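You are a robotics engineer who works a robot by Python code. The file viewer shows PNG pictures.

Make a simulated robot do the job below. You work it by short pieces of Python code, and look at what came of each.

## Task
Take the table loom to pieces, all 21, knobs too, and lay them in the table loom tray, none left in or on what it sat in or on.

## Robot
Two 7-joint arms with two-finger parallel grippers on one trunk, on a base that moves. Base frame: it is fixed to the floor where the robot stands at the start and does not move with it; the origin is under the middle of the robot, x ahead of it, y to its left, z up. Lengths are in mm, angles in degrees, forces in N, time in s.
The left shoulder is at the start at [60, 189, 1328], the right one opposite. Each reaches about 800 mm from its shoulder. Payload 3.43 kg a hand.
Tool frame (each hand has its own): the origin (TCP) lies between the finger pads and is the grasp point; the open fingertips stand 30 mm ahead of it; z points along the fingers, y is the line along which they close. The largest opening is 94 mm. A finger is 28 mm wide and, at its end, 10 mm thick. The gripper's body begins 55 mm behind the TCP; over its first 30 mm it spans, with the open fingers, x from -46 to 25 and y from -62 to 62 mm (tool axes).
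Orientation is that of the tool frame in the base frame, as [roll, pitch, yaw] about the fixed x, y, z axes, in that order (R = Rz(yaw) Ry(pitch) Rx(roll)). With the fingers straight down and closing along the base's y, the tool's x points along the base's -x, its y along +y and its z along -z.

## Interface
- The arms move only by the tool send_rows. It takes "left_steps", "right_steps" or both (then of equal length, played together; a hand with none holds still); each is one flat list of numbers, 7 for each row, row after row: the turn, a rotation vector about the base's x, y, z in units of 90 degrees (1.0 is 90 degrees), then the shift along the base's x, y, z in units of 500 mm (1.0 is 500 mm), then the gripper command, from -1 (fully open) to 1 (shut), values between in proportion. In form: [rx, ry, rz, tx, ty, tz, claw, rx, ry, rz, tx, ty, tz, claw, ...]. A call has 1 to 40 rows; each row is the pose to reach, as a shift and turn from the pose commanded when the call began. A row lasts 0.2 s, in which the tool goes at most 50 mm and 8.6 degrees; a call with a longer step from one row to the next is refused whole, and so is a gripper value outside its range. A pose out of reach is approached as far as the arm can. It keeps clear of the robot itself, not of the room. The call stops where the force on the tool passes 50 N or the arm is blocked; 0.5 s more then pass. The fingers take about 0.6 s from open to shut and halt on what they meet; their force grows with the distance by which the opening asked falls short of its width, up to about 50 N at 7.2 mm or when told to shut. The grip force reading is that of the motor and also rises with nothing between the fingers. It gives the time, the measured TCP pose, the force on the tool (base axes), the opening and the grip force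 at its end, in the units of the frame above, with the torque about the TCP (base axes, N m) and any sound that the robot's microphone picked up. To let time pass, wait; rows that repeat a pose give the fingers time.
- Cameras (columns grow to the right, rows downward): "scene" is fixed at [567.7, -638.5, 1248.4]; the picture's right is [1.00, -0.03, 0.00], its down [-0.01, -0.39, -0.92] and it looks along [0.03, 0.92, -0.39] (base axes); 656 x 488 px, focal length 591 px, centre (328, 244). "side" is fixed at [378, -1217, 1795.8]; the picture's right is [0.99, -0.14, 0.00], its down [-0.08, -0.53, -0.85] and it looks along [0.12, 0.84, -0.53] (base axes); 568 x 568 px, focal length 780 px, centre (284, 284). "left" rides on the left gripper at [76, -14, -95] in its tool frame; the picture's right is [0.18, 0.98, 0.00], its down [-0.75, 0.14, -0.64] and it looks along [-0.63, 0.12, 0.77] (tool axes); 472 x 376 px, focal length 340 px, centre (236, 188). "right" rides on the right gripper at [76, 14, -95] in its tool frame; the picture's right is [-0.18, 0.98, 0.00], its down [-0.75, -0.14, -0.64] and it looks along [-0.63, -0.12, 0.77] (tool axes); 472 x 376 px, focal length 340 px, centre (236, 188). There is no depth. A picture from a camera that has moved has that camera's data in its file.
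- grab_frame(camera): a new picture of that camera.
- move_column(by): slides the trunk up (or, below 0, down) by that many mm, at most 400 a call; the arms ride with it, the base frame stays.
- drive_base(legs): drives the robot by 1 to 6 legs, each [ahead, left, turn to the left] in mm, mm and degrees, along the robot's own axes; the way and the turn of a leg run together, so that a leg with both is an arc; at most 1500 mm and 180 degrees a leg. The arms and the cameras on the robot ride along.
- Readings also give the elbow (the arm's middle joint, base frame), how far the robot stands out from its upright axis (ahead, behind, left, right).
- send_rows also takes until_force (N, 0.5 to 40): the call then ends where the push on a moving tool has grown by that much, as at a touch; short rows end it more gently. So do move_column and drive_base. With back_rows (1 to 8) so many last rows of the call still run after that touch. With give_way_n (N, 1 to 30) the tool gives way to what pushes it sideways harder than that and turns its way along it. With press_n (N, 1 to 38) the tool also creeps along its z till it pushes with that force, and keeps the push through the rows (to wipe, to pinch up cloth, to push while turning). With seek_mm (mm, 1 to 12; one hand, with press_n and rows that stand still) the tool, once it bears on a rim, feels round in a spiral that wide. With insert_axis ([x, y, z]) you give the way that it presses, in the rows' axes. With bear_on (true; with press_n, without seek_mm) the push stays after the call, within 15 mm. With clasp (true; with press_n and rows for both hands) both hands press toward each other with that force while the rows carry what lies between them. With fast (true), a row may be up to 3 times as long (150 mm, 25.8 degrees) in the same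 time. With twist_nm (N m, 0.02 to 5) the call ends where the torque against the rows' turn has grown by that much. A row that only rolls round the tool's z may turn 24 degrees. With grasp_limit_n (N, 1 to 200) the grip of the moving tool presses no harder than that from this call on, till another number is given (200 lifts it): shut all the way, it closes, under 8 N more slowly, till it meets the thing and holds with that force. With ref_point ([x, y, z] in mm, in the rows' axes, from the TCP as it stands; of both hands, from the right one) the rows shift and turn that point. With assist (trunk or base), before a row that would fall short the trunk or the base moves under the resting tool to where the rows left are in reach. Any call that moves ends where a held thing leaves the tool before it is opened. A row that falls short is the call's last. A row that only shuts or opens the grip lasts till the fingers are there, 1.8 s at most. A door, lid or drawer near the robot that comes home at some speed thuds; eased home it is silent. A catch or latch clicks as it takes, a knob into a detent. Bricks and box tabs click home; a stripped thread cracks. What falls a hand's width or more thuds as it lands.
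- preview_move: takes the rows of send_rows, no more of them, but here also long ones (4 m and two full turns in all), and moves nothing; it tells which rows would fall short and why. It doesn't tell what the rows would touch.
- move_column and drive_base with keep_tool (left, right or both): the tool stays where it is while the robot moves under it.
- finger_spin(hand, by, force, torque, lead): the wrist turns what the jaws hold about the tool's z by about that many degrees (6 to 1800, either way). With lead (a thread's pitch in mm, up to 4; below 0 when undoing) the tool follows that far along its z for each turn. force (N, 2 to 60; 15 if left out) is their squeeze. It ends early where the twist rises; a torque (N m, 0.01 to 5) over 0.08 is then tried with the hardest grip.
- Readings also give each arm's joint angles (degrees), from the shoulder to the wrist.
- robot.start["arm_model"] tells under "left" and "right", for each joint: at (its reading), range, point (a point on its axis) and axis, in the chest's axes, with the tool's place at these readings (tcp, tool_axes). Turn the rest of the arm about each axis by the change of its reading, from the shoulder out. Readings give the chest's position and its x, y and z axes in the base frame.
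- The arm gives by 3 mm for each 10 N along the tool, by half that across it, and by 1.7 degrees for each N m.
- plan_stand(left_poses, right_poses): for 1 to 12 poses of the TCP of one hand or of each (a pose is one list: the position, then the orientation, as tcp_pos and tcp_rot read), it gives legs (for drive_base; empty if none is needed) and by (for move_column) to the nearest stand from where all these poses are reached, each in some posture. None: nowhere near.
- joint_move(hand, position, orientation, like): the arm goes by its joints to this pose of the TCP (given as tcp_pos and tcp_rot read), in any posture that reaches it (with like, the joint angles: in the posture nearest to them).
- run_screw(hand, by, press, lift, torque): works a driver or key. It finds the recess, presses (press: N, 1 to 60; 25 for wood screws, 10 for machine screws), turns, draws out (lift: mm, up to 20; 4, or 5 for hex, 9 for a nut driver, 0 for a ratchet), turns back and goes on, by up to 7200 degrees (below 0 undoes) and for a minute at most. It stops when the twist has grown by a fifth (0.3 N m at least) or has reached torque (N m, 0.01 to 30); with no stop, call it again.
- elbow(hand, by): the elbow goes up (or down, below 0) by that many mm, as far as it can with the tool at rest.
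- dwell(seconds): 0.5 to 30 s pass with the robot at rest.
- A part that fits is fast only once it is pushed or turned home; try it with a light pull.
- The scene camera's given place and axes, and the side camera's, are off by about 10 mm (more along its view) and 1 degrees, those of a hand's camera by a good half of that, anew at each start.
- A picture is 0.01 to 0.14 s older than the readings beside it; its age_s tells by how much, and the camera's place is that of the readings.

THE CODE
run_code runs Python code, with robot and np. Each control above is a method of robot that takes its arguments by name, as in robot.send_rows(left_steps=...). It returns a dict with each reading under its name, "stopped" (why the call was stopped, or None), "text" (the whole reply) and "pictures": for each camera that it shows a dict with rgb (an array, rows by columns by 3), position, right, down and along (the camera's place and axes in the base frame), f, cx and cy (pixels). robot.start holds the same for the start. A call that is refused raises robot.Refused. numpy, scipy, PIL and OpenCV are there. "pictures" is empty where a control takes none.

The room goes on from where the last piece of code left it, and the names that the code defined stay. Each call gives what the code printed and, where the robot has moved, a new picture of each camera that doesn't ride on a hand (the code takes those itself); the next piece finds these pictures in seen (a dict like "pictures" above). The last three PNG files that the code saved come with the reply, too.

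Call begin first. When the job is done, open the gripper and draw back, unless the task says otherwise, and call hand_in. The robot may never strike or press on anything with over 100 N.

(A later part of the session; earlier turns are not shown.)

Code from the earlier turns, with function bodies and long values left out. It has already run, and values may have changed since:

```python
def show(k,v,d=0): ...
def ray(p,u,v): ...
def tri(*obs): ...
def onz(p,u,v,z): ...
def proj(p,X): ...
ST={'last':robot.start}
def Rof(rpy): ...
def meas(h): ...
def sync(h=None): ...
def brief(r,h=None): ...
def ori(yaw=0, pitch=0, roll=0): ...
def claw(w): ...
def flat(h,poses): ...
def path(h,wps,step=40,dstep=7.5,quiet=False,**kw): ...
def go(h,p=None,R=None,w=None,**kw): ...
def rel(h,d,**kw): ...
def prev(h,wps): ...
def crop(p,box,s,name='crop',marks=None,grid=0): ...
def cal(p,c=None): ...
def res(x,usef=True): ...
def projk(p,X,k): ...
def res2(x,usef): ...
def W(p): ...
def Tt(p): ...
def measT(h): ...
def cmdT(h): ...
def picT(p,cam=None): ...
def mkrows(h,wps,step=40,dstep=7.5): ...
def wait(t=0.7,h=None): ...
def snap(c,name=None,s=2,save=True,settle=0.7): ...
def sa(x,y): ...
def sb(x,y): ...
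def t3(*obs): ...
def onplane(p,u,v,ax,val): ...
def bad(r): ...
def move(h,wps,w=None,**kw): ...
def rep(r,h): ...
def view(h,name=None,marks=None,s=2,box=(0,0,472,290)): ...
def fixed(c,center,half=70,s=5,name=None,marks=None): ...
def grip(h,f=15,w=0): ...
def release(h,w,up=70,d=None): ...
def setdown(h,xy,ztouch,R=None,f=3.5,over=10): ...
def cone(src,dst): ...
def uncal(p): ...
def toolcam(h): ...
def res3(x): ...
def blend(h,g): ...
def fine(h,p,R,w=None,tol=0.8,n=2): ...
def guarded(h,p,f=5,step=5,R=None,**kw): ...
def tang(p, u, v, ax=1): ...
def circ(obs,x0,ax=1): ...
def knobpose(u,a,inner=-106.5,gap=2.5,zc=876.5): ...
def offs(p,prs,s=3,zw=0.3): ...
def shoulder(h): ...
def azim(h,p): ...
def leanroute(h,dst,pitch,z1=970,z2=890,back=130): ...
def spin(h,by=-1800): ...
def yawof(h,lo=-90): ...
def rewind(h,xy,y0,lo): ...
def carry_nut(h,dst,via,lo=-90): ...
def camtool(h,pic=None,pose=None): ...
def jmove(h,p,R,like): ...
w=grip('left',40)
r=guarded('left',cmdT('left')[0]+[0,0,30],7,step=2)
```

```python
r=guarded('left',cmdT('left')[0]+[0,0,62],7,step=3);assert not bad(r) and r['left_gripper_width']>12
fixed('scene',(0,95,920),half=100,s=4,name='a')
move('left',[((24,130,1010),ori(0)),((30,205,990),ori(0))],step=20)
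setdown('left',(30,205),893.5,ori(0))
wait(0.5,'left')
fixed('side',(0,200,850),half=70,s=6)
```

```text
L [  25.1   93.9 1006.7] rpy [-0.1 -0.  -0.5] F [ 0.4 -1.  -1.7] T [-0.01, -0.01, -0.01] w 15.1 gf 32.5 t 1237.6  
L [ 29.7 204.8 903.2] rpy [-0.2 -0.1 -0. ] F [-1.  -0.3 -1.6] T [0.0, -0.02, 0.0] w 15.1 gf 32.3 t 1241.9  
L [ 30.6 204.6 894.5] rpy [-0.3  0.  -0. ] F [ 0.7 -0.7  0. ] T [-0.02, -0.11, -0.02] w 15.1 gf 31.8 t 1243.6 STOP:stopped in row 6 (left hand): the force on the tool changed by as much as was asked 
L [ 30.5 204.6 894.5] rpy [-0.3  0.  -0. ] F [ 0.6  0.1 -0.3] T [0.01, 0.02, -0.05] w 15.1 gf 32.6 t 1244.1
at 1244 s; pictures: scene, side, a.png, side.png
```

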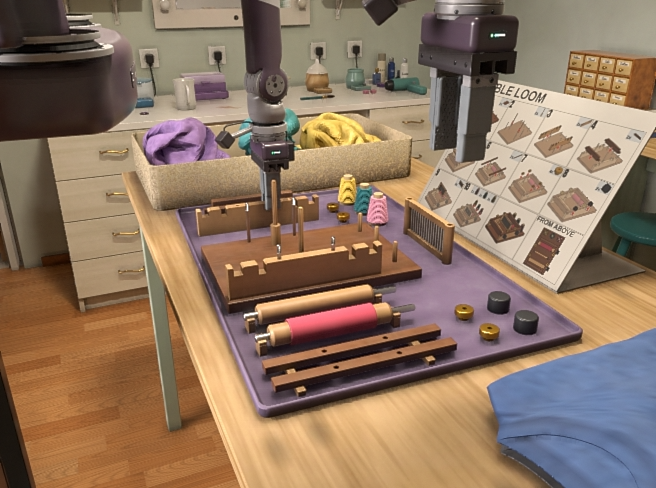

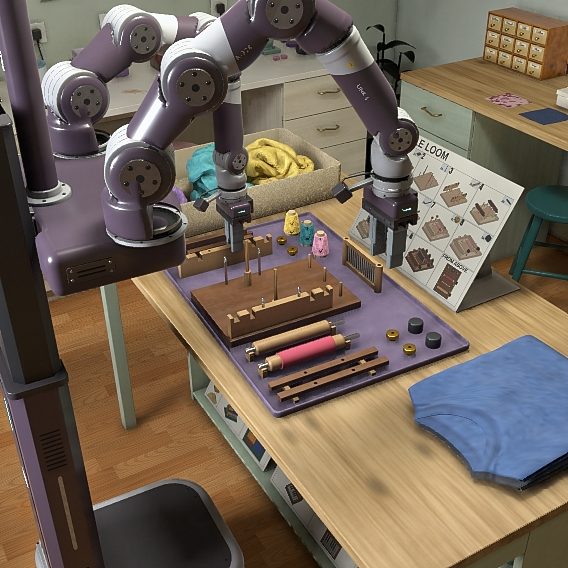

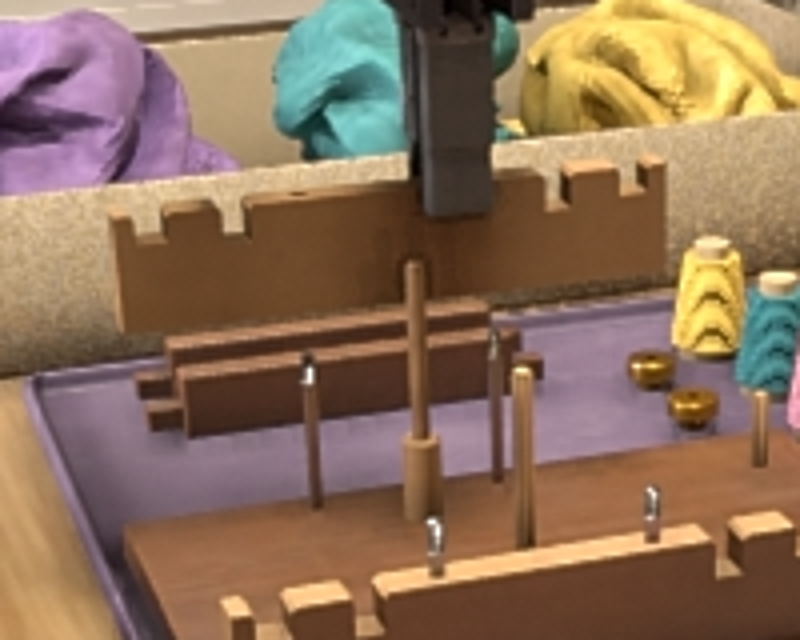

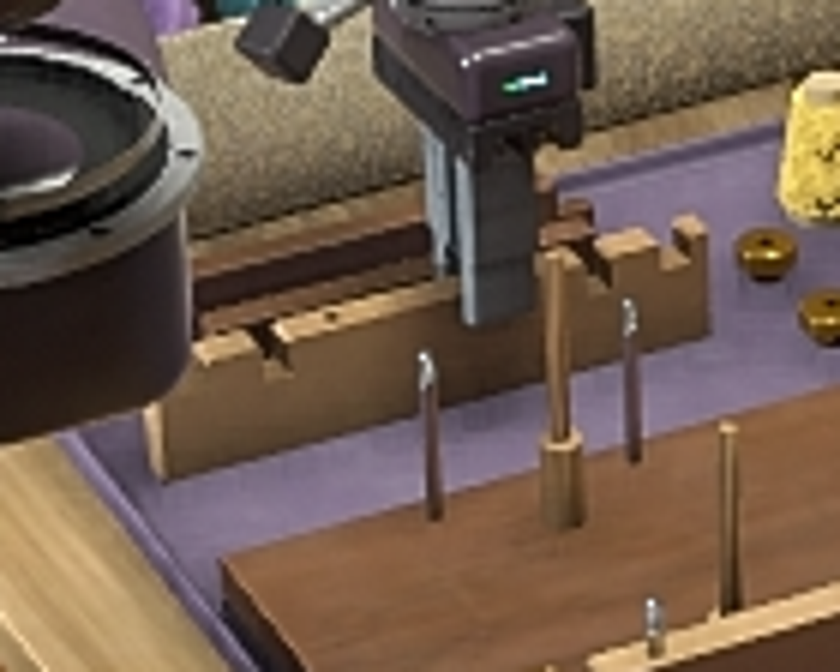

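```python
release('left',27,up=110)
view('left','a')
move('left',[((50,120,1040),ori(0),24),((50,-40,1040),ori(0),24),((24,-95,1015),ori(0),24)],step=30)
fine('left',(24,-95,985),ori(0),n=2);print(ST['last']['left_joint angles'])
view('left',marks=[(u,v,892) for u in(-20,0,20,60,90,120) for v in(-88,-102)],s=2)
```

```text
L [ 31.6 203.5 894.2] rpy [-0.2  0.2 -0. ] F [-0.4 -0.6  0.4] T [-0.01, -0.01, 0.02] w 27.2 gf 0.0 t 1245.1  
L [  30.4  204.5 1004.4] rpy [-0.2  0.1 -0. ] F [ 0.  -0.2  0. ] T [-0.0, -0.01, -0.02] w 27.2 gf 0.1 t 1248.3  
L [ 24.  -96.6 984.6] rpy [-0.3  0.2  0.1] F [ 0.1 -0.3  0.2] T [-0.03, 0.02, 0.02] w 24.5 gf 0.0 t 1255.3  
[-38.8, 48.2, 25.1, 84.4, 0.9, 22.2, 38.0]
at 1256 s; pictures: scene, side, a.png, left.png
```

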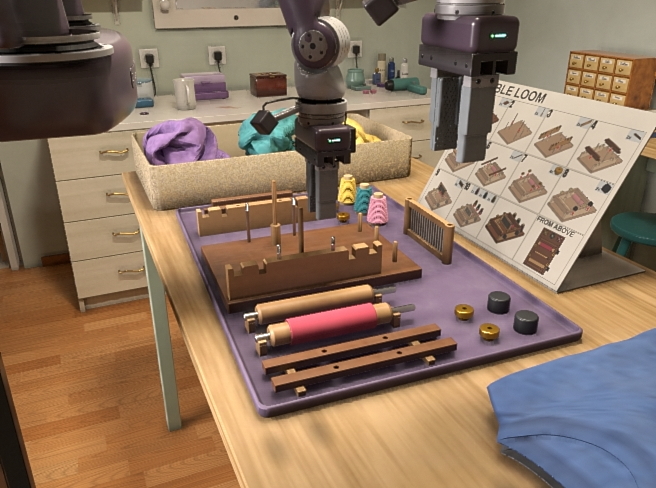

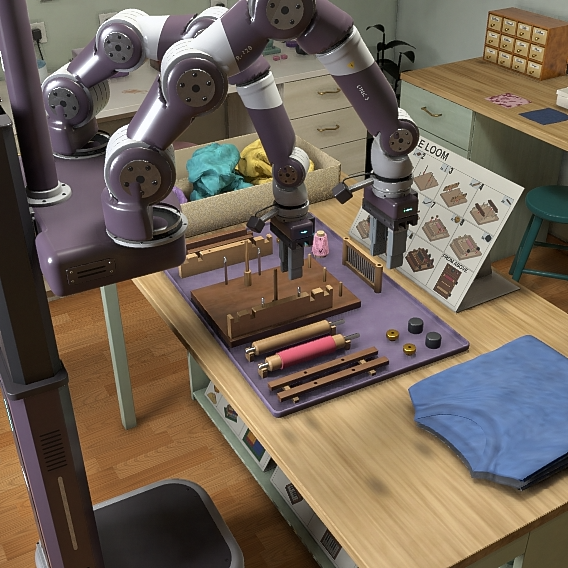

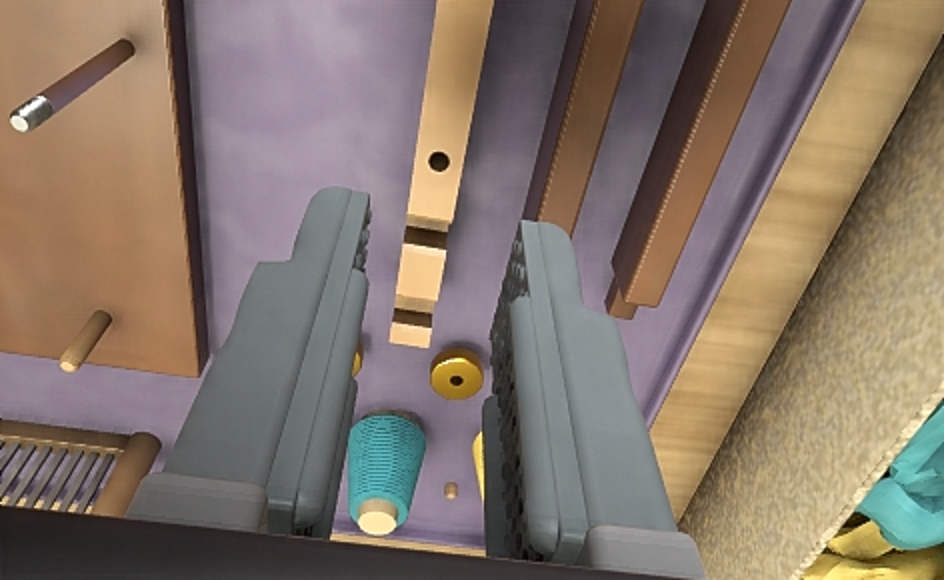

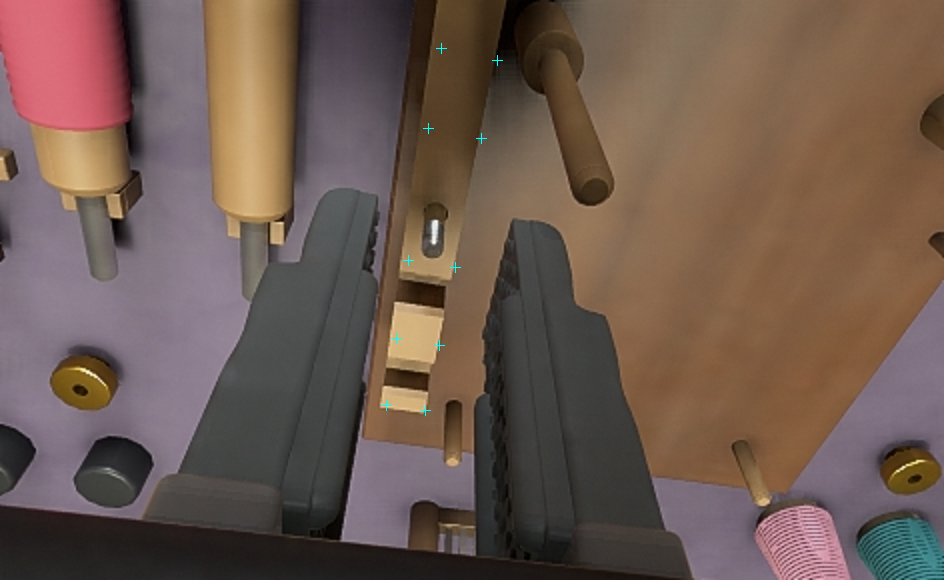

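```python
r=guarded('left',(24,-95.2,935),4,step=4);assert not bad(r)
fine('left',(24,-95.2,930),ori(0),n=2)
r=guarded('left',(24,-95.2,913),4,step=3);assert not bad(r)
w=grip('left',40);assert 12<w<17
r=guarded('left',cmdT('left')[0]+[0,0,30],7,step=2);assert not bad(r)
r=guarded('left',cmdT('left')[0]+[0,0,62],7,step=3);assert not bad(r) and r['left_gripper_width']>12
move('left',[((24,-95,1055),ori(0))],step=20)
fixed('scene',(0,-95,960),half=110,s=4)
```

```text
L [ 24.2 -97.4 933.7] rpy [-0.2  0.3  0.1] F [0.3 0.5 0.1] T [0.02, 0.02, 0.0] w 24.5 gf 0.1 t 1258.8  
L [ 23.  -94.2 930.6] rpy [ 0.2 -0.3  0.1] F [-0.4  0.   0.1] T [0.03, -0.02, 0.0] w 24.5 gf 0.2 t 1261.5  
L [ 22.7 -94.6 913.3] rpy [ 0.3 -0.3  0.1] F [-0.1  0.7 -0.3] T [-0.0, -0.03, 0.0] w 24.5 gf 0.0 t 1263.2  
L [ 23.8 -95.2 912.9] rpy [ 0.2 -0.2 -0. ] F [0.1 1.3 0.8] T [0.02, -0.05, 0.02] w 15.1 gf 32.6 t 1264.5  
L [ 24.4 -94.7 942.5] rpy [ 0.1 -0.2  0.1] F [ 0.2 -2.9 -2.1] T [-0.13, -0.03, 0.0] w 15.1 gf 32.7 t 1267.9  
L [  22.3  -95.7 1004.8] rpy [ 0.3 -0.1  0.1] F [-1.   0.5 -1. ] T [0.0, -0.02, -0.02] w 15.1 gf 32.3 t 1272.6
at 1274 s; pictures: scene, side, scene.png
```

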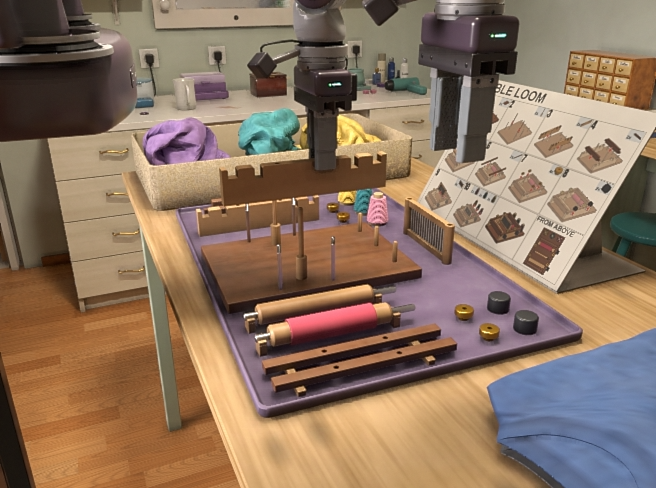

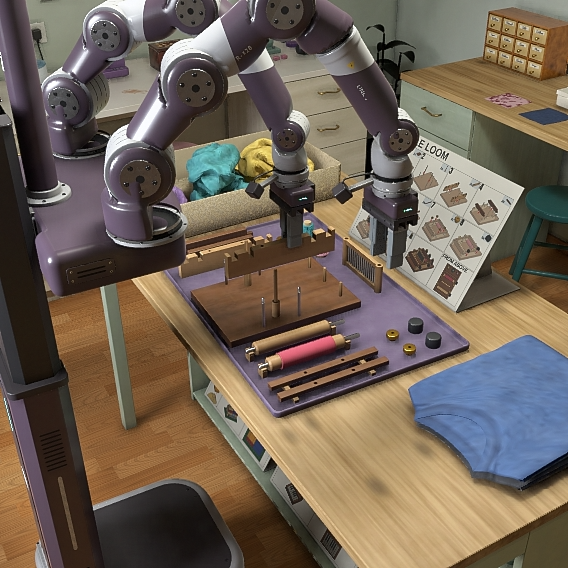

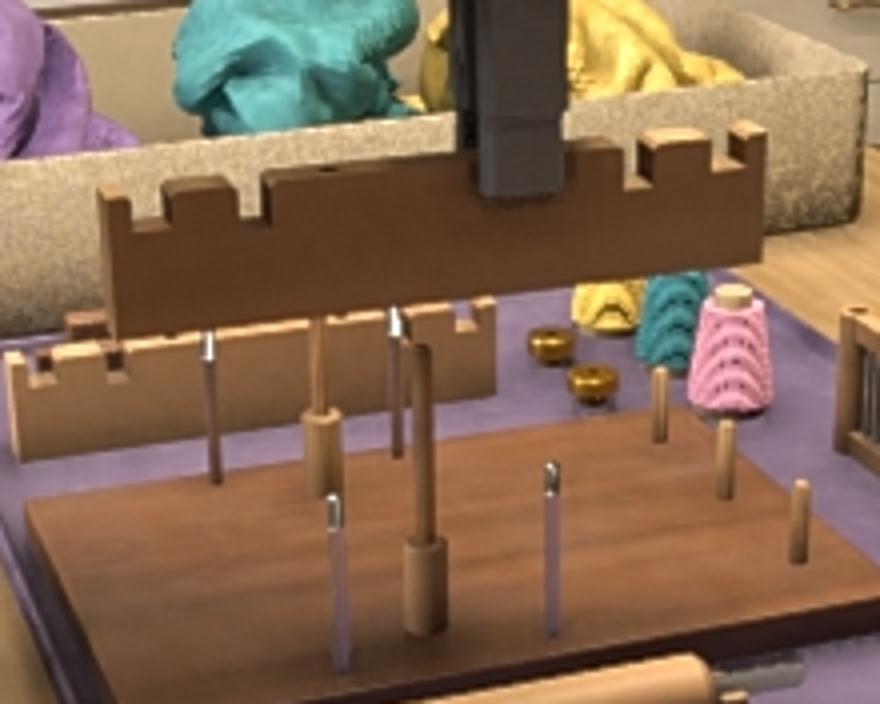

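```python
move('left',[((30,157,1055),ori(0)),((30,157,990),ori(0))],step=25)
setdown('left',(30,157),893,ori(0))
release('left',27,up=120)
view('left')
move('left',[((70,230,1060),ori(0),40),((80,290,1090),ori(0),40)])
print(ST['last']['left_joint angles'])
fixed('scene',(0,0,880),half=110,s=5)
```

```text
L [ 29.8 157.4 904.5] rpy [-0.  -0.3  0.1] F [-0.6 -0.2 -1.5] T [-0.04, -0.02, 0.0] w 15.1 gf 31.6 t 1279.9  
L [ 29.9 156.6 893. ] rpy [ 0.3 -0.1  0.1] F [ 0.2 -0.5 -2. ] T [-0.01, 0.01, 0.02] w 15.1 gf 32.6 t 1281.8 STOP:stopped in row 7 (left hand): the force on the tool changed by as much as was asked 
L [ 29.6 156.4 893.2] rpy [0.3 0.  0.1] F [ 0.1 -0.7  0.7] T [0.01, -0.03, 0.01] w 27.5 gf 0.1 t 1283.0  
L [  29.1  155.2 1012.8] rpy [0.4 0.  0.1] F [-0.2  0.4  0.5] T [-0.01, -0.01, -0.02] w 27.5 gf 0.0 t 1286.3  
[18.1, 29.9, 25.5, 93.5, 0.3, 31.1, -18.3]
at 1289 s; pictures: scene, side, left.png, scene.png
```

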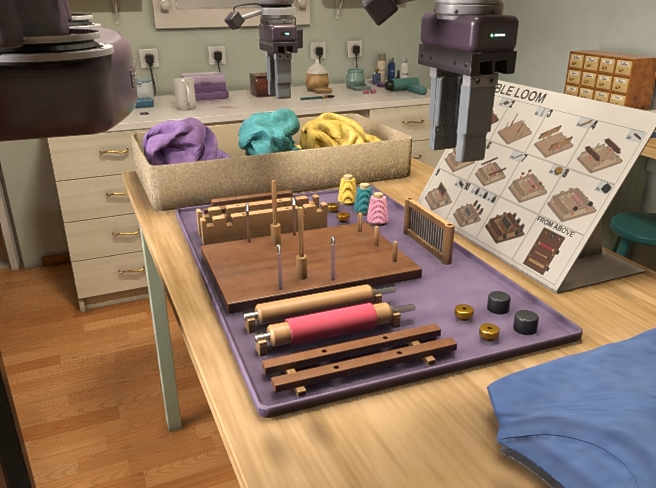

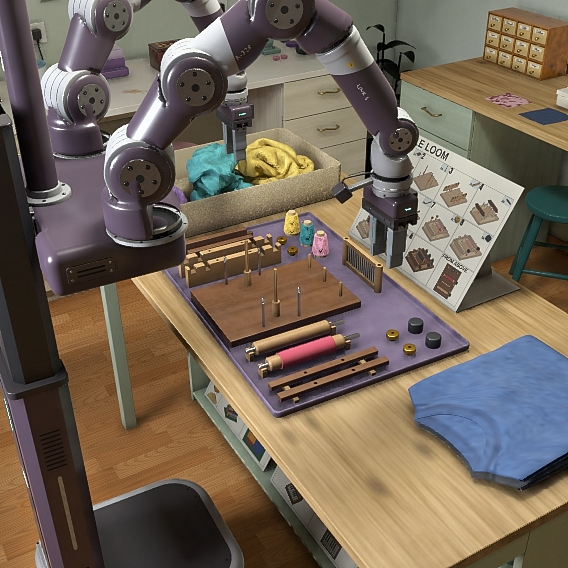

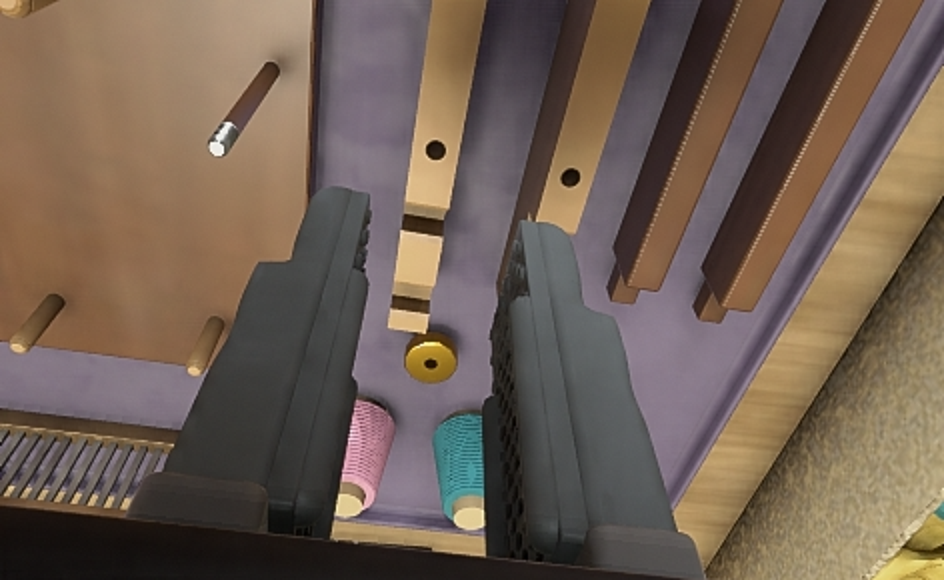

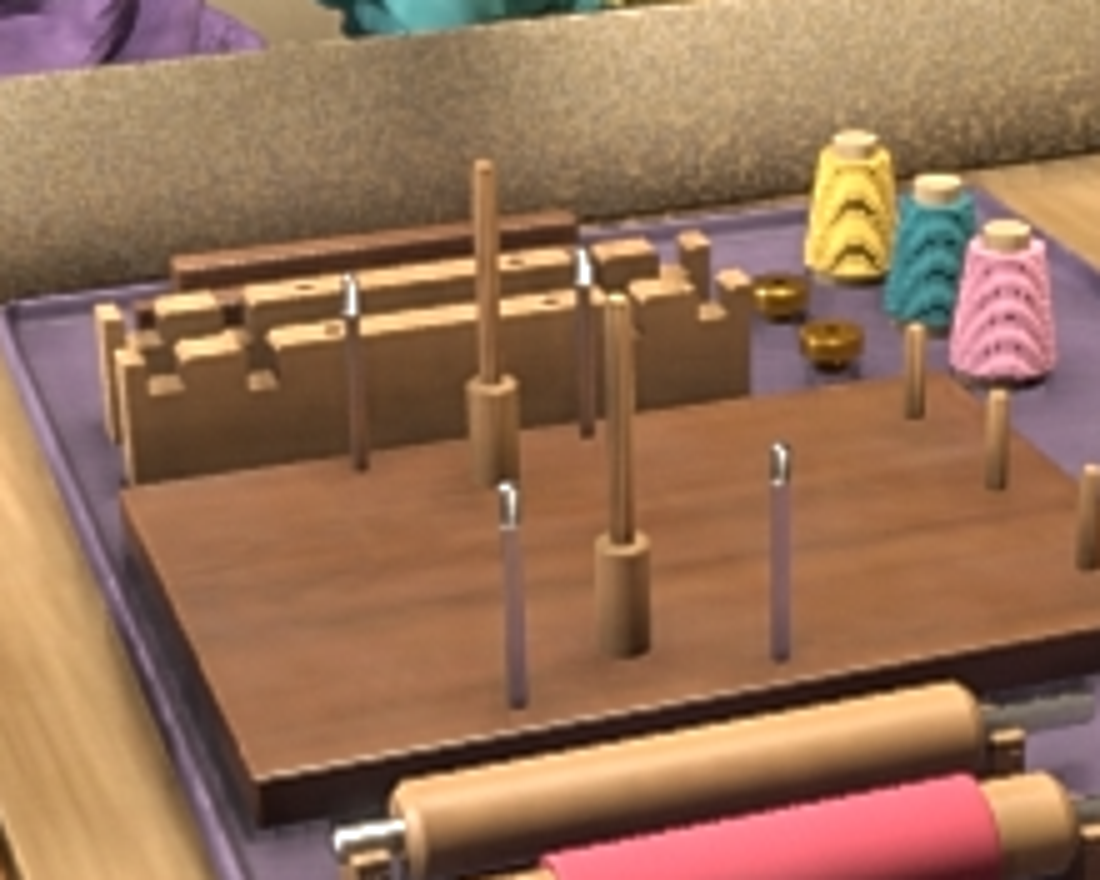

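```python
move('right',[((60,-200,1060),ori(0),30),((0.5,-70,1030),ori(0),30)],step=30)
fine('right',(0.5,-70,1005),ori(0),n=2);print(ST['last']['right_joint angles'])
view('right','a',marks=[(0.5,-70,953),(0.5,-70,840)],s=2)
r=guarded('right',(0.5,-70,961),4,step=3);assert not bad(r)
w=grip('right',20)
r=guarded('right',cmdT('right')[0]+[0,0,4],5,step=1)
wait(0.5,'right')
fixed('scene',(0,-70,890),half=60,s=7)
```

```text
R [  -0.9  -71.8 1004.9] rpy [ 0.1  0.  -0.4] F [0.2 0.2 0.3] T [-0.02, 0.02, -0.02] w 29.9 gf 0.1 t 1295.1  
[-24.9, 41.8, 18.8, 112.4, 0.6, 6.9, 24.6]
R [  0.9 -71.  960. ] rpy [-0.   0.1 -0.4] F [ 0.4 -0.1  1.2] T [0.02, 0.02, 0.01] w 29.9 gf 0.1 t 1299.0  
R [  1.3 -70.9 961.4] rpy [ 0.   0.2 -0.3] F [-0.6  1.9  0. ] T [0.12, 0.03, 0.02] w 6.7 gf 35.8 t 1301.1  
R [  1.2 -70.5 961.4] rpy [-0.1  0.1 -0.4] F [ 0.7 -1.2 -0.8] T [-0.0, -0.04, 0.0] w 6.7 gf 35.6 t 1302.4 STOP:stopped in row 4 (right hand): the force on the tool changed by as much as was asked 
R [  1.1 -70.4 961.4] rpy [-0.1  0.1 -0.4] F [ 0.1 -1.   0.1] T [-0.01, -0.05, -0.02] w 6.7 gf 35.4 t 1302.9
at 1303 s; pictures: scene, side, a.png, scene.png
```

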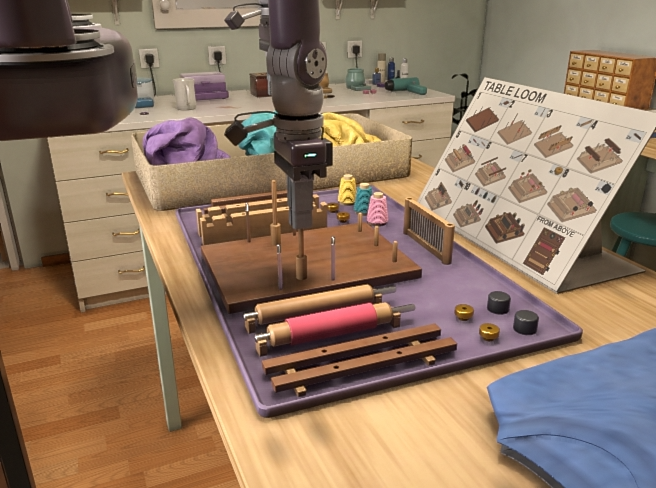

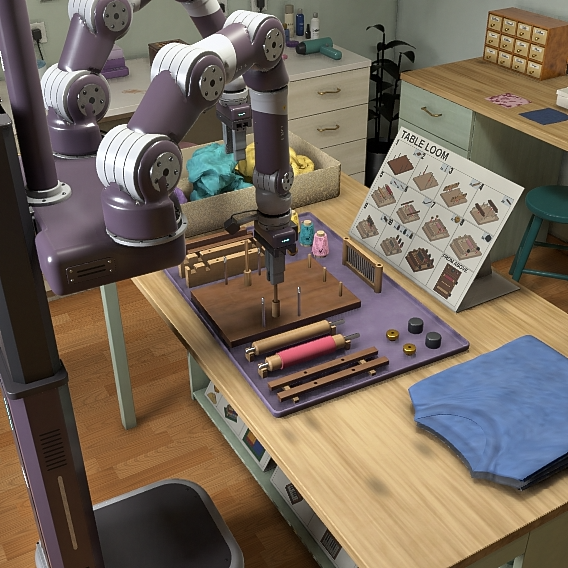

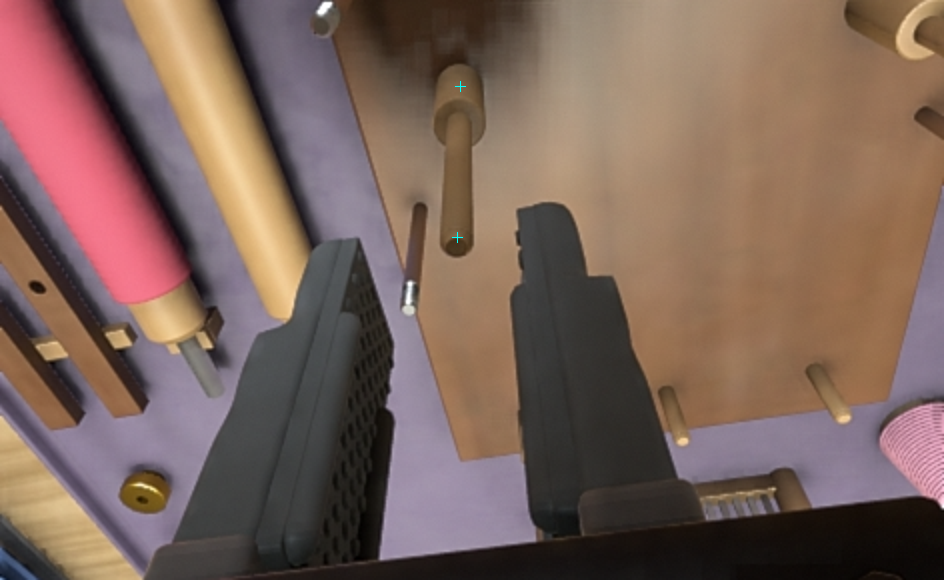

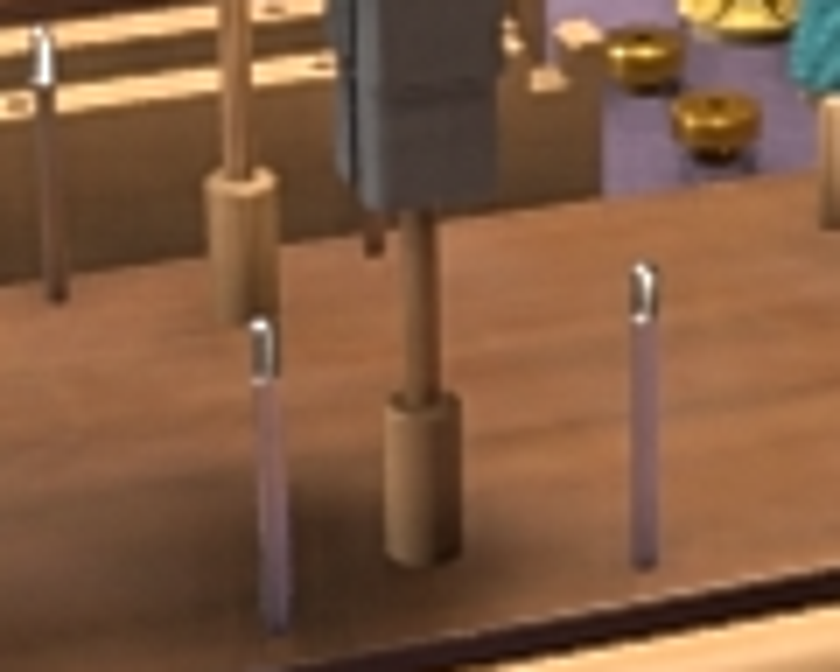

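```python
move('left',[((110,200,1040),ori(-90),0),((108,120,1000),ori(-90),0),((108,35,960),ori(-90),0),((108,30,900),ori(-90),0)],step=25)
fine('left',(108,30,885),ori(-90),n=1)
r=guarded('left',(108,30,868),3,step=1.5);assert r['stopped']
r=path('left',[(None,None,None)]*8,press_n=24,bear_on=True)
rep(r,'right')
```

```text
L [107.   28.5 884.5] rpy [  0.1  -0.2 -89.9] F [ 0.3  0.2 -0.1] T [-0.03, -0.01, 0.01] w 0.1 gf 38.7 t 1309.6  
L [107.8  30.9 874.8] rpy [  0.   -0.2 -89.9] F [ 0.2 -0.4  0.1] T [0.0, -0.05, -0.03] w 0.1 gf 38.8 t 1312.0 STOP:stopped in row 9 (left hand): the force on the tool changed by as much as was asked 
L [107.7  30.8 874.8] rpy [ -0.   -0.1 -89.8] F [-4.5  1.6 24.4] T [0.1, 0.17, 0.02] w 0.1 gf 39.4 t 1313.8  
R [ -0.6 -71.6 961.8] rpy [-0.  -0.2 -0.3] F [2.  0.7 0.5] T [0.07, -0.1, -0.01] w 6.7 gf 35.4 t 1313.8
at 1314 s; pictures: scene, side
```

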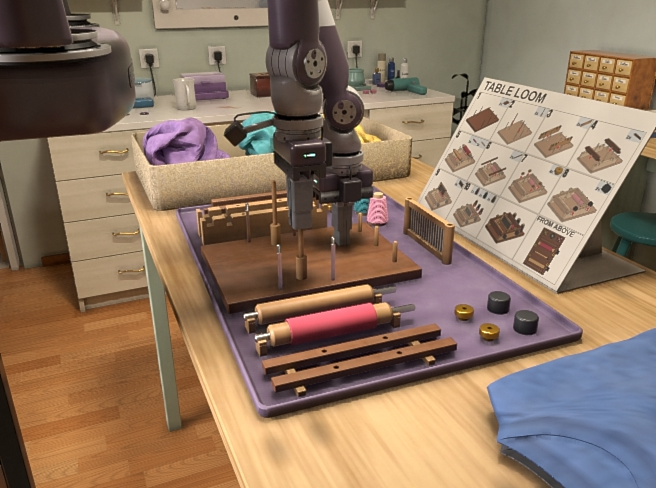

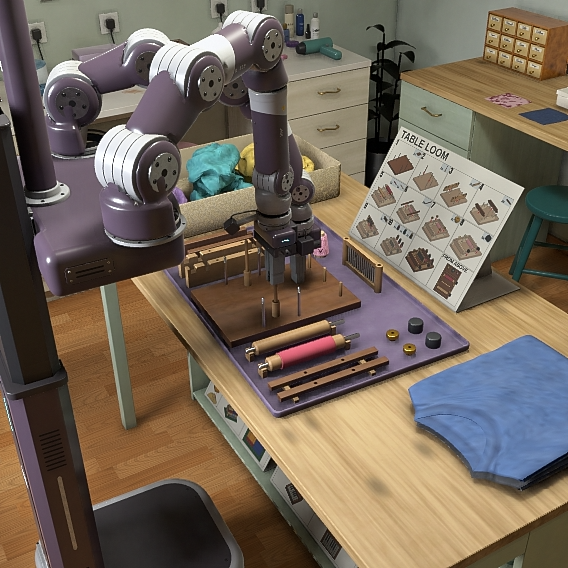

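```python
r=guarded('right',cmdT('right')[0]+[0.5,0,9],14,step=1,grasp_limit_n=40)
rep(r,'left')
wait(0.5,'right')
fixed('scene',(0,-70,890),half=60,s=7)
```

```text
R [ -0.4 -69.7 970. ] rpy [-0.1 -0.1 -0.3] F [-0.7 -0.7 -0.2] T [-0.03, 0.1, -0.02] w 6.9 gf 45.6 t 1317.0  heard: pop
L [107.7  30.8 874.8] rpy [  0.1  -0.1 -89.8] F [-3.8  1.1 21.3] T [0.1, 0.13, 0.03] w 0.1 gf 38.9 t 1317.0  heard: pop
R [ -0.1 -69.6 970.1] rpy [-0.1 -0.1 -0.4] F [-1.1 -0.1  0.1] T [-0.03, 0.13, -0.01] w 6.9 gf 45.8 t 1317.5
at 1317 s; pictures: scene, side, scene.png
```

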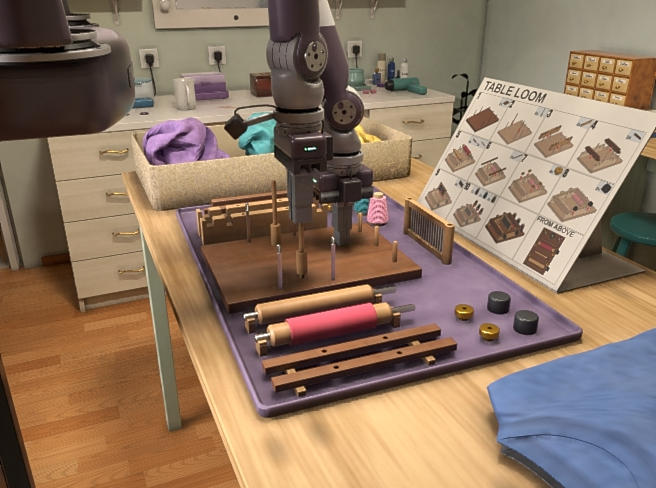

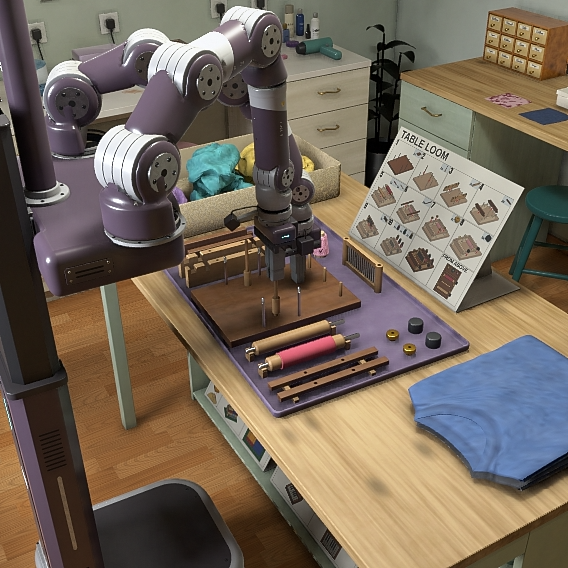

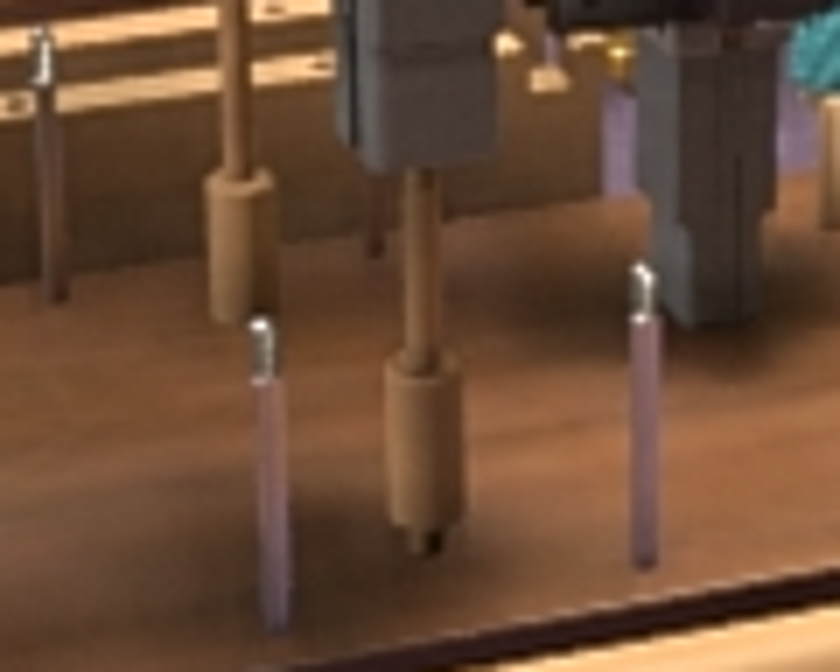

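```python
r=guarded('right',cmdT('right')[0]+[0,0,25],6,step=2);assert not bad(r)
sync('left');r=guarded('left',cmdT('left')[0]+[0,0,25],30,step=3)
wait(0.5);sync('left')
move('left',[((108,30,1010),ori(-90)),((110,200,1050),ori(-90)),((80,290,1090),ori(0),40)],step=30)
def postpose(xy,yaw,a,z=935,beyond=5):
    R=ori(yaw,-a);c=R.apply([14,0,30]);d=R.apply([0,0,1]);d[2]=0;d/=np.linalg.norm(d)
    return np.array([xy[0],xy[1],z+2])+d*beyond-c,R,d
SP=(-80,-30)
for yaw in(-90,-105,-120):
    p,R,d=postpose(SP,yaw,55);print(yaw,p)
    lr=leanroute('right',(172,-185),35,z1=1080,z2=900,back=100)
    prev('right',[((SP[0],SP[1],1030),ori(0)),((-60,-150,1030),ori(yaw)),(p-d*50+[0,0,40],R),(p,R),(p+[0,0,100],R),((40,-190,1080),ori(yaw))]+lr+[((172,-185,858),lr[-1][1])])
```

```text
R [ -0.6 -70.4 995.6] rpy [-0.  -0.2 -0.2] F [0.1 0.3 0.1] T [-0.0, 0.02, 0.0] w 6.9 gf 45.9 t 1320.4  
L [107.8  31.2 890.9] rpy [  0.1  -0.2 -89.9] F [-0.   0.9 -0.8] T [0.0, 0.0, 0.04] w 0.1 gf 38.7 t 1322.5  
-90 [-80.  -57.6 942.7]
every row is in reach
-105 [-87.1 -56.7 942.7]
right hand would fall short: row 11, 12 (row 11: joint 3, 6 at its end (1 is at the shoulder); short by 44.0 mm and 1.0 degrees; another posture of the arm reaches the last pose; with assist the robot looks for a place from which the rows are in reach)
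-120 [-93.8 -53.9 942.7]
right hand would fall short: row 10, 11, 12 (row 10: the arm would meet the robot's body; short by 29.0 mm and 20.0 degrees; another posture of the arm reaches the last pose; with assist the robot looks for a place from which the rows are in reach)
at 1328 s; pictures: scene, side
```

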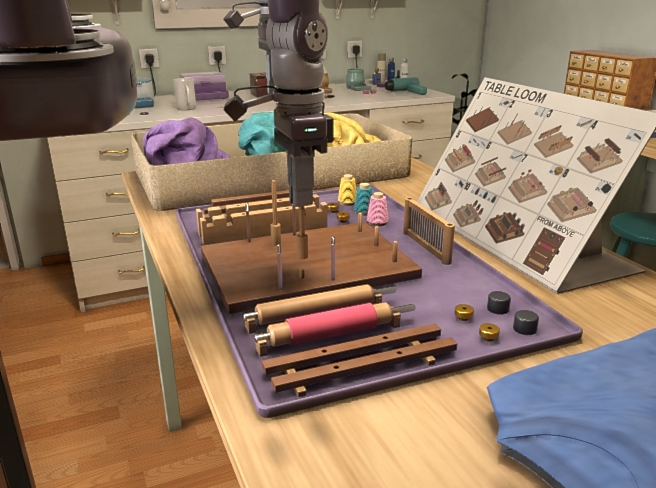

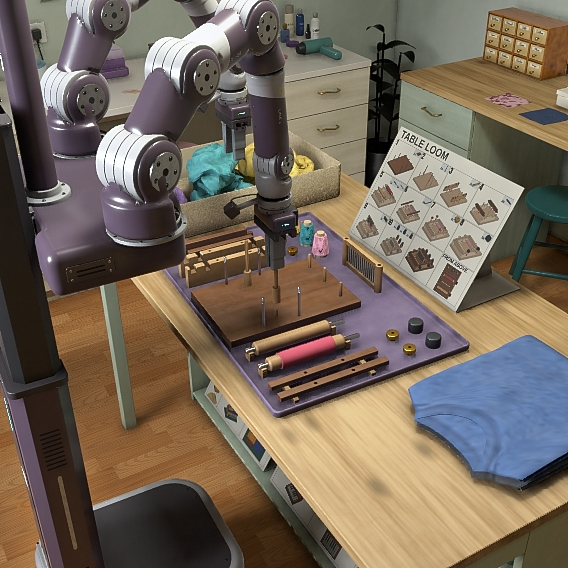

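```python
move('right',[((-10,-50,1000),ori(0)),((SP[0],SP[1],990),ori(0))],step=20)
setdown('right',SP,961.5,ori(0),f=3)
print(ST['last']['right_joint angles']);SPm=measT('right')[0]
release('right',30,up=70)
view('right',marks=[(SP[0],SP[1],953),(SP[0],SP[1],840)])
fixed('scene',(SP[0],SP[1],890),half=60,s=6,marks=[(SP[0],SP[1],953),(SP[0],SP[1],840)])
```

```text
R [-80.  -31.5 971.5] rpy [ 0.   0.2 -0.3] F [ 1.1 -1.1 -0.8] T [-0.03, -0.01, -0.01] w 6.9 gf 45.6 t 1332.4  
R [-78.9 -28.3 959.9] rpy [ 0.   0.2 -0.3] F [ 0.2  0.3 -0.4] T [0.01, 0.02, 0.01] w 6.9 gf 46.0 t 1334.5 STOP:stopped in row 8 (right hand): the force on the tool changed by as much as was asked 
[-39.6, 46.4, 26.2, 113.1, 0.3, -5.7, 39.7]
R [-80.9 -29.4 960.8] rpy [-0.2  0.3 -0.4] F [-0.9  0.6  0. ] T [0.01, -0.01, -0.01] w 29.6 gf 0.1 t 1335.7  
R [ -80.5  -28.7 1032.8] rpy [-0.2  0.1 -0.3] F [ 0.  -0.2 -0.1] T [0.01, -0.03, -0.01] w 29.6 gf 0.0 t 1338.5
at 1339 s; pictures: scene, side, right.png, scene.png
```

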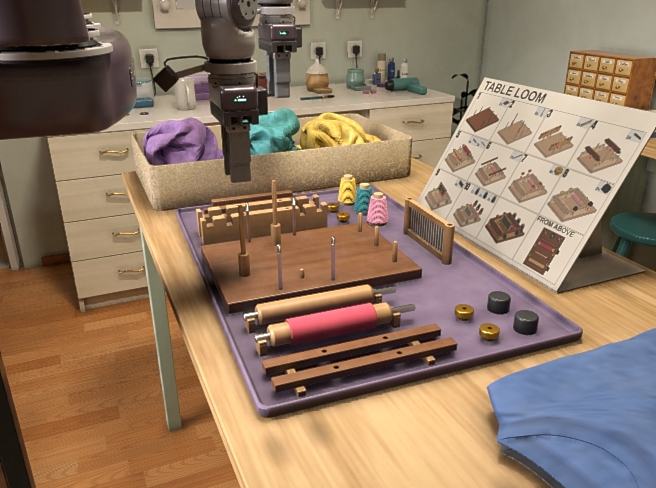

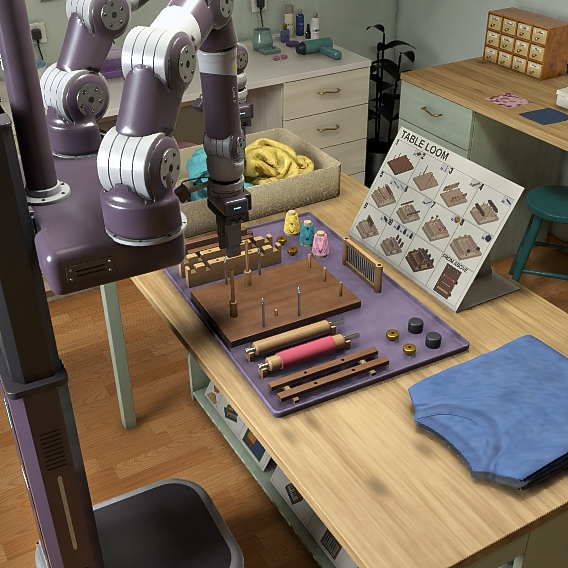

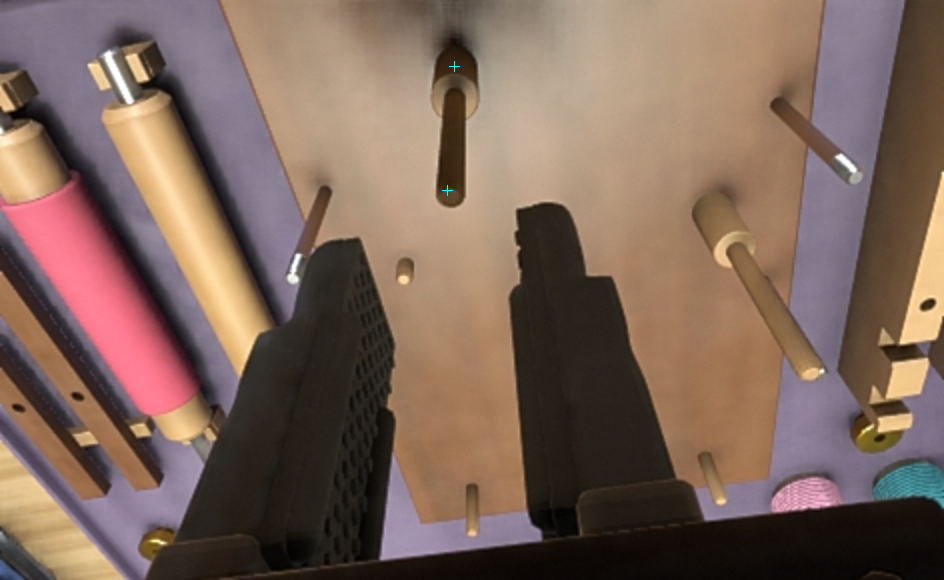

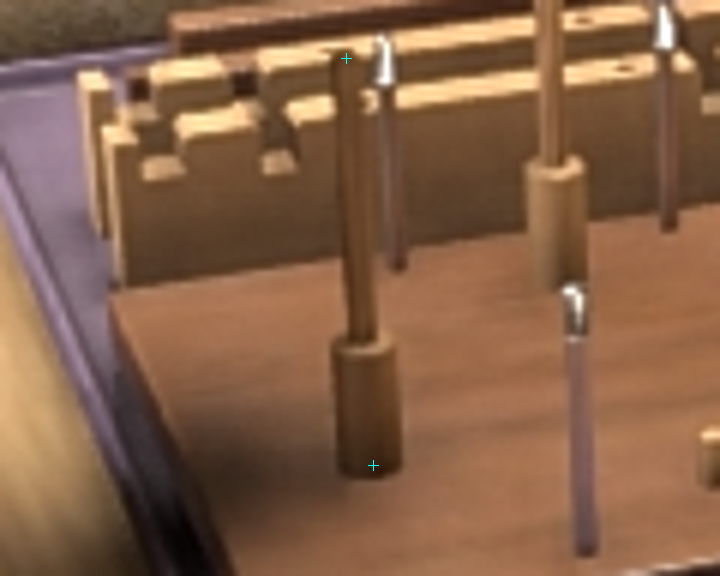

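```python
SP=(-80,-29.5)
pp,RQ,d=postpose(SP,-90,55,beyond=5.5)
move('right',[((-60,-150,1040),ori(0),28),((-60,-150,1030),ori(-90),28),(pp-d*50+[0,0,40],RQ),(pp-d*22+[0,0,3],RQ)],step=25)
fine('right',pp-d*20,RQ,n=2);print(ST['last']['right_joint angles'])
view('right',marks=[(SP[0],SP[1],954),(SP[0],SP[1],935),(SP[0],SP[1],874.5)],s=3)
```

```text
R [-78.5 -76.9 943.4] rpy [ -0.5  54.9 -90.1] F [ 0.3  0.4 -0.1] T [-0.02, -0.03, -0.01] w 27.6 gf 0.0 t 1347.6  
[8.7, 75.1, 16.1, 114.9, -80.5, -55.1, 148.3]
at 1348 s; pictures: scene, side, right.png
```

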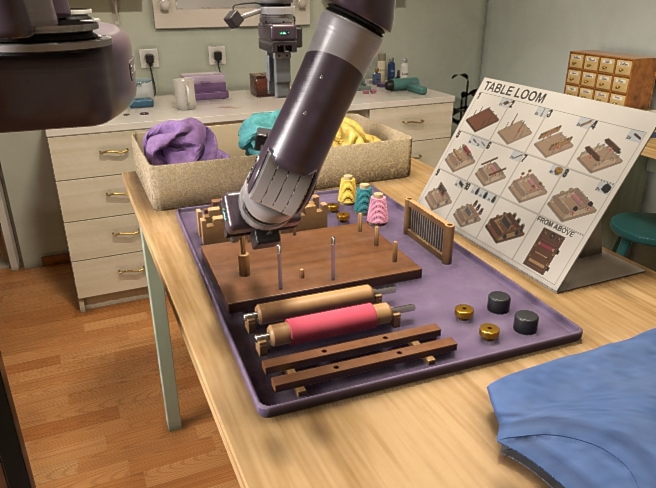

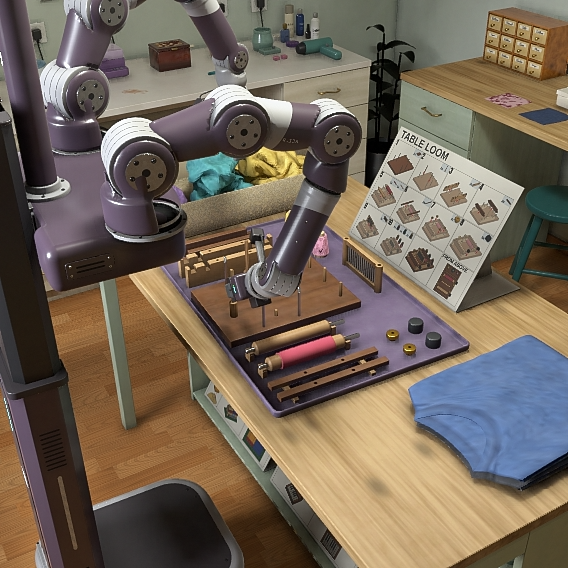

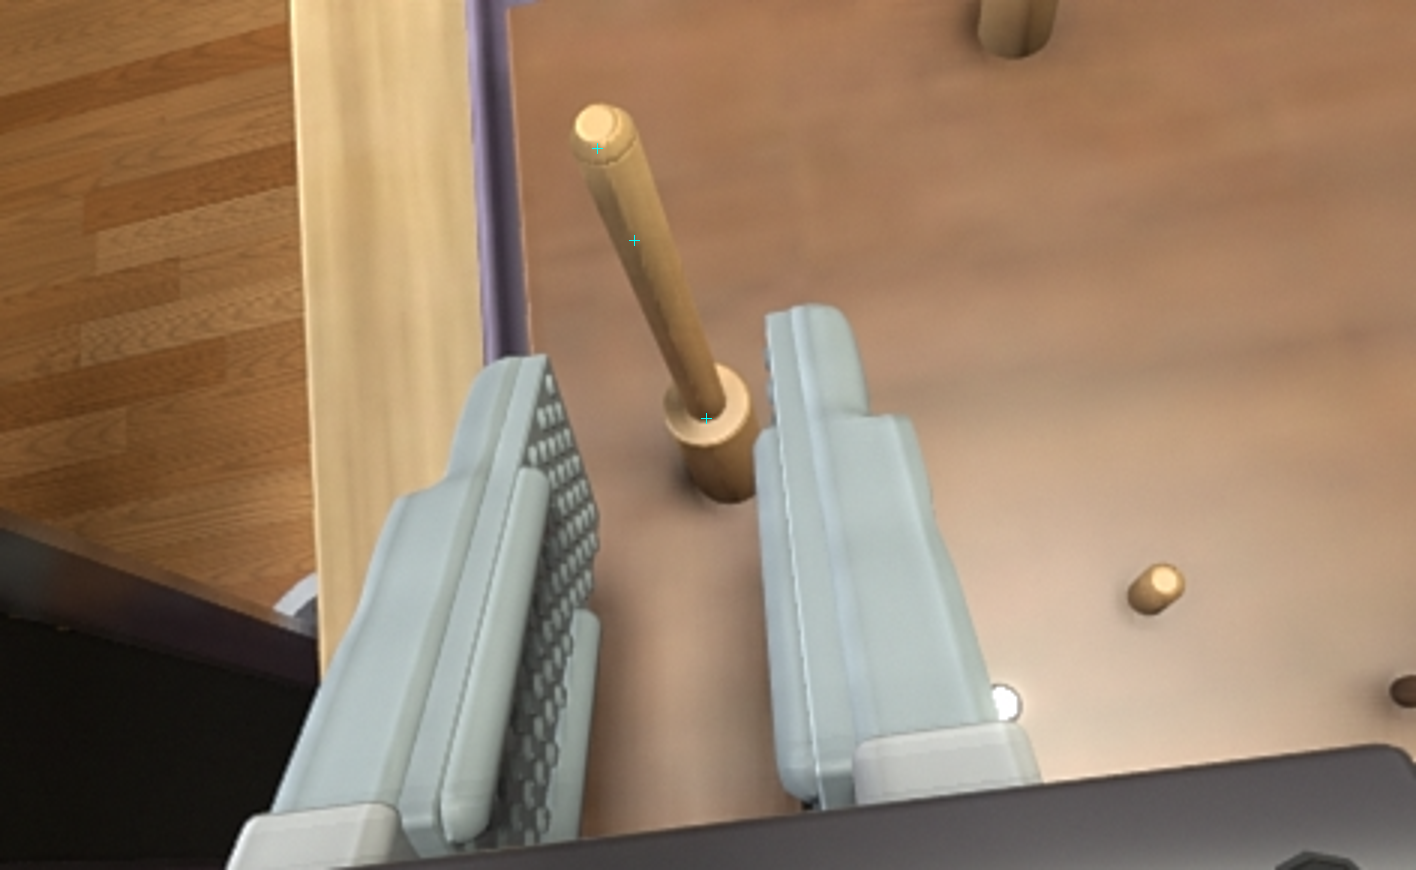

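```python
ct=camtool('right');A=onz(ct,707/3,405/3,874.5);B=onz(ct,597/3,124/3,955);print(A,B,cmdT('right')[0])
xy=(A[:2]+B[:2])/2
pp,RQ,d=postpose(xy,-90,55,beyond=5.5)
r=guarded('right',pp,4,step=2);assert not bad(r)
w=grip('right',20)
view('right',s=3)
```

```text
[-80.2 -27.3 874.5] [-80.5 -27.7 955. ] [-79.5 -76.7 943. ]
R [-80.5 -54.8 943.1] rpy [ -0.5  54.9 -90.1] F [-0.8  0.3  0.1] T [0.01, -0.0, 0.02] w 27.6 gf 0.1 t 1350.9  
R [-80.4 -55.3 943.7] rpy [ -0.3  54.7 -89.9] F [ 0.7 -0.9  2.1] T [0.07, -0.0, -0.01] w 6.1 gf 34.6 t 1352.8
at 1353 s; pictures: scene, side, right.png
```

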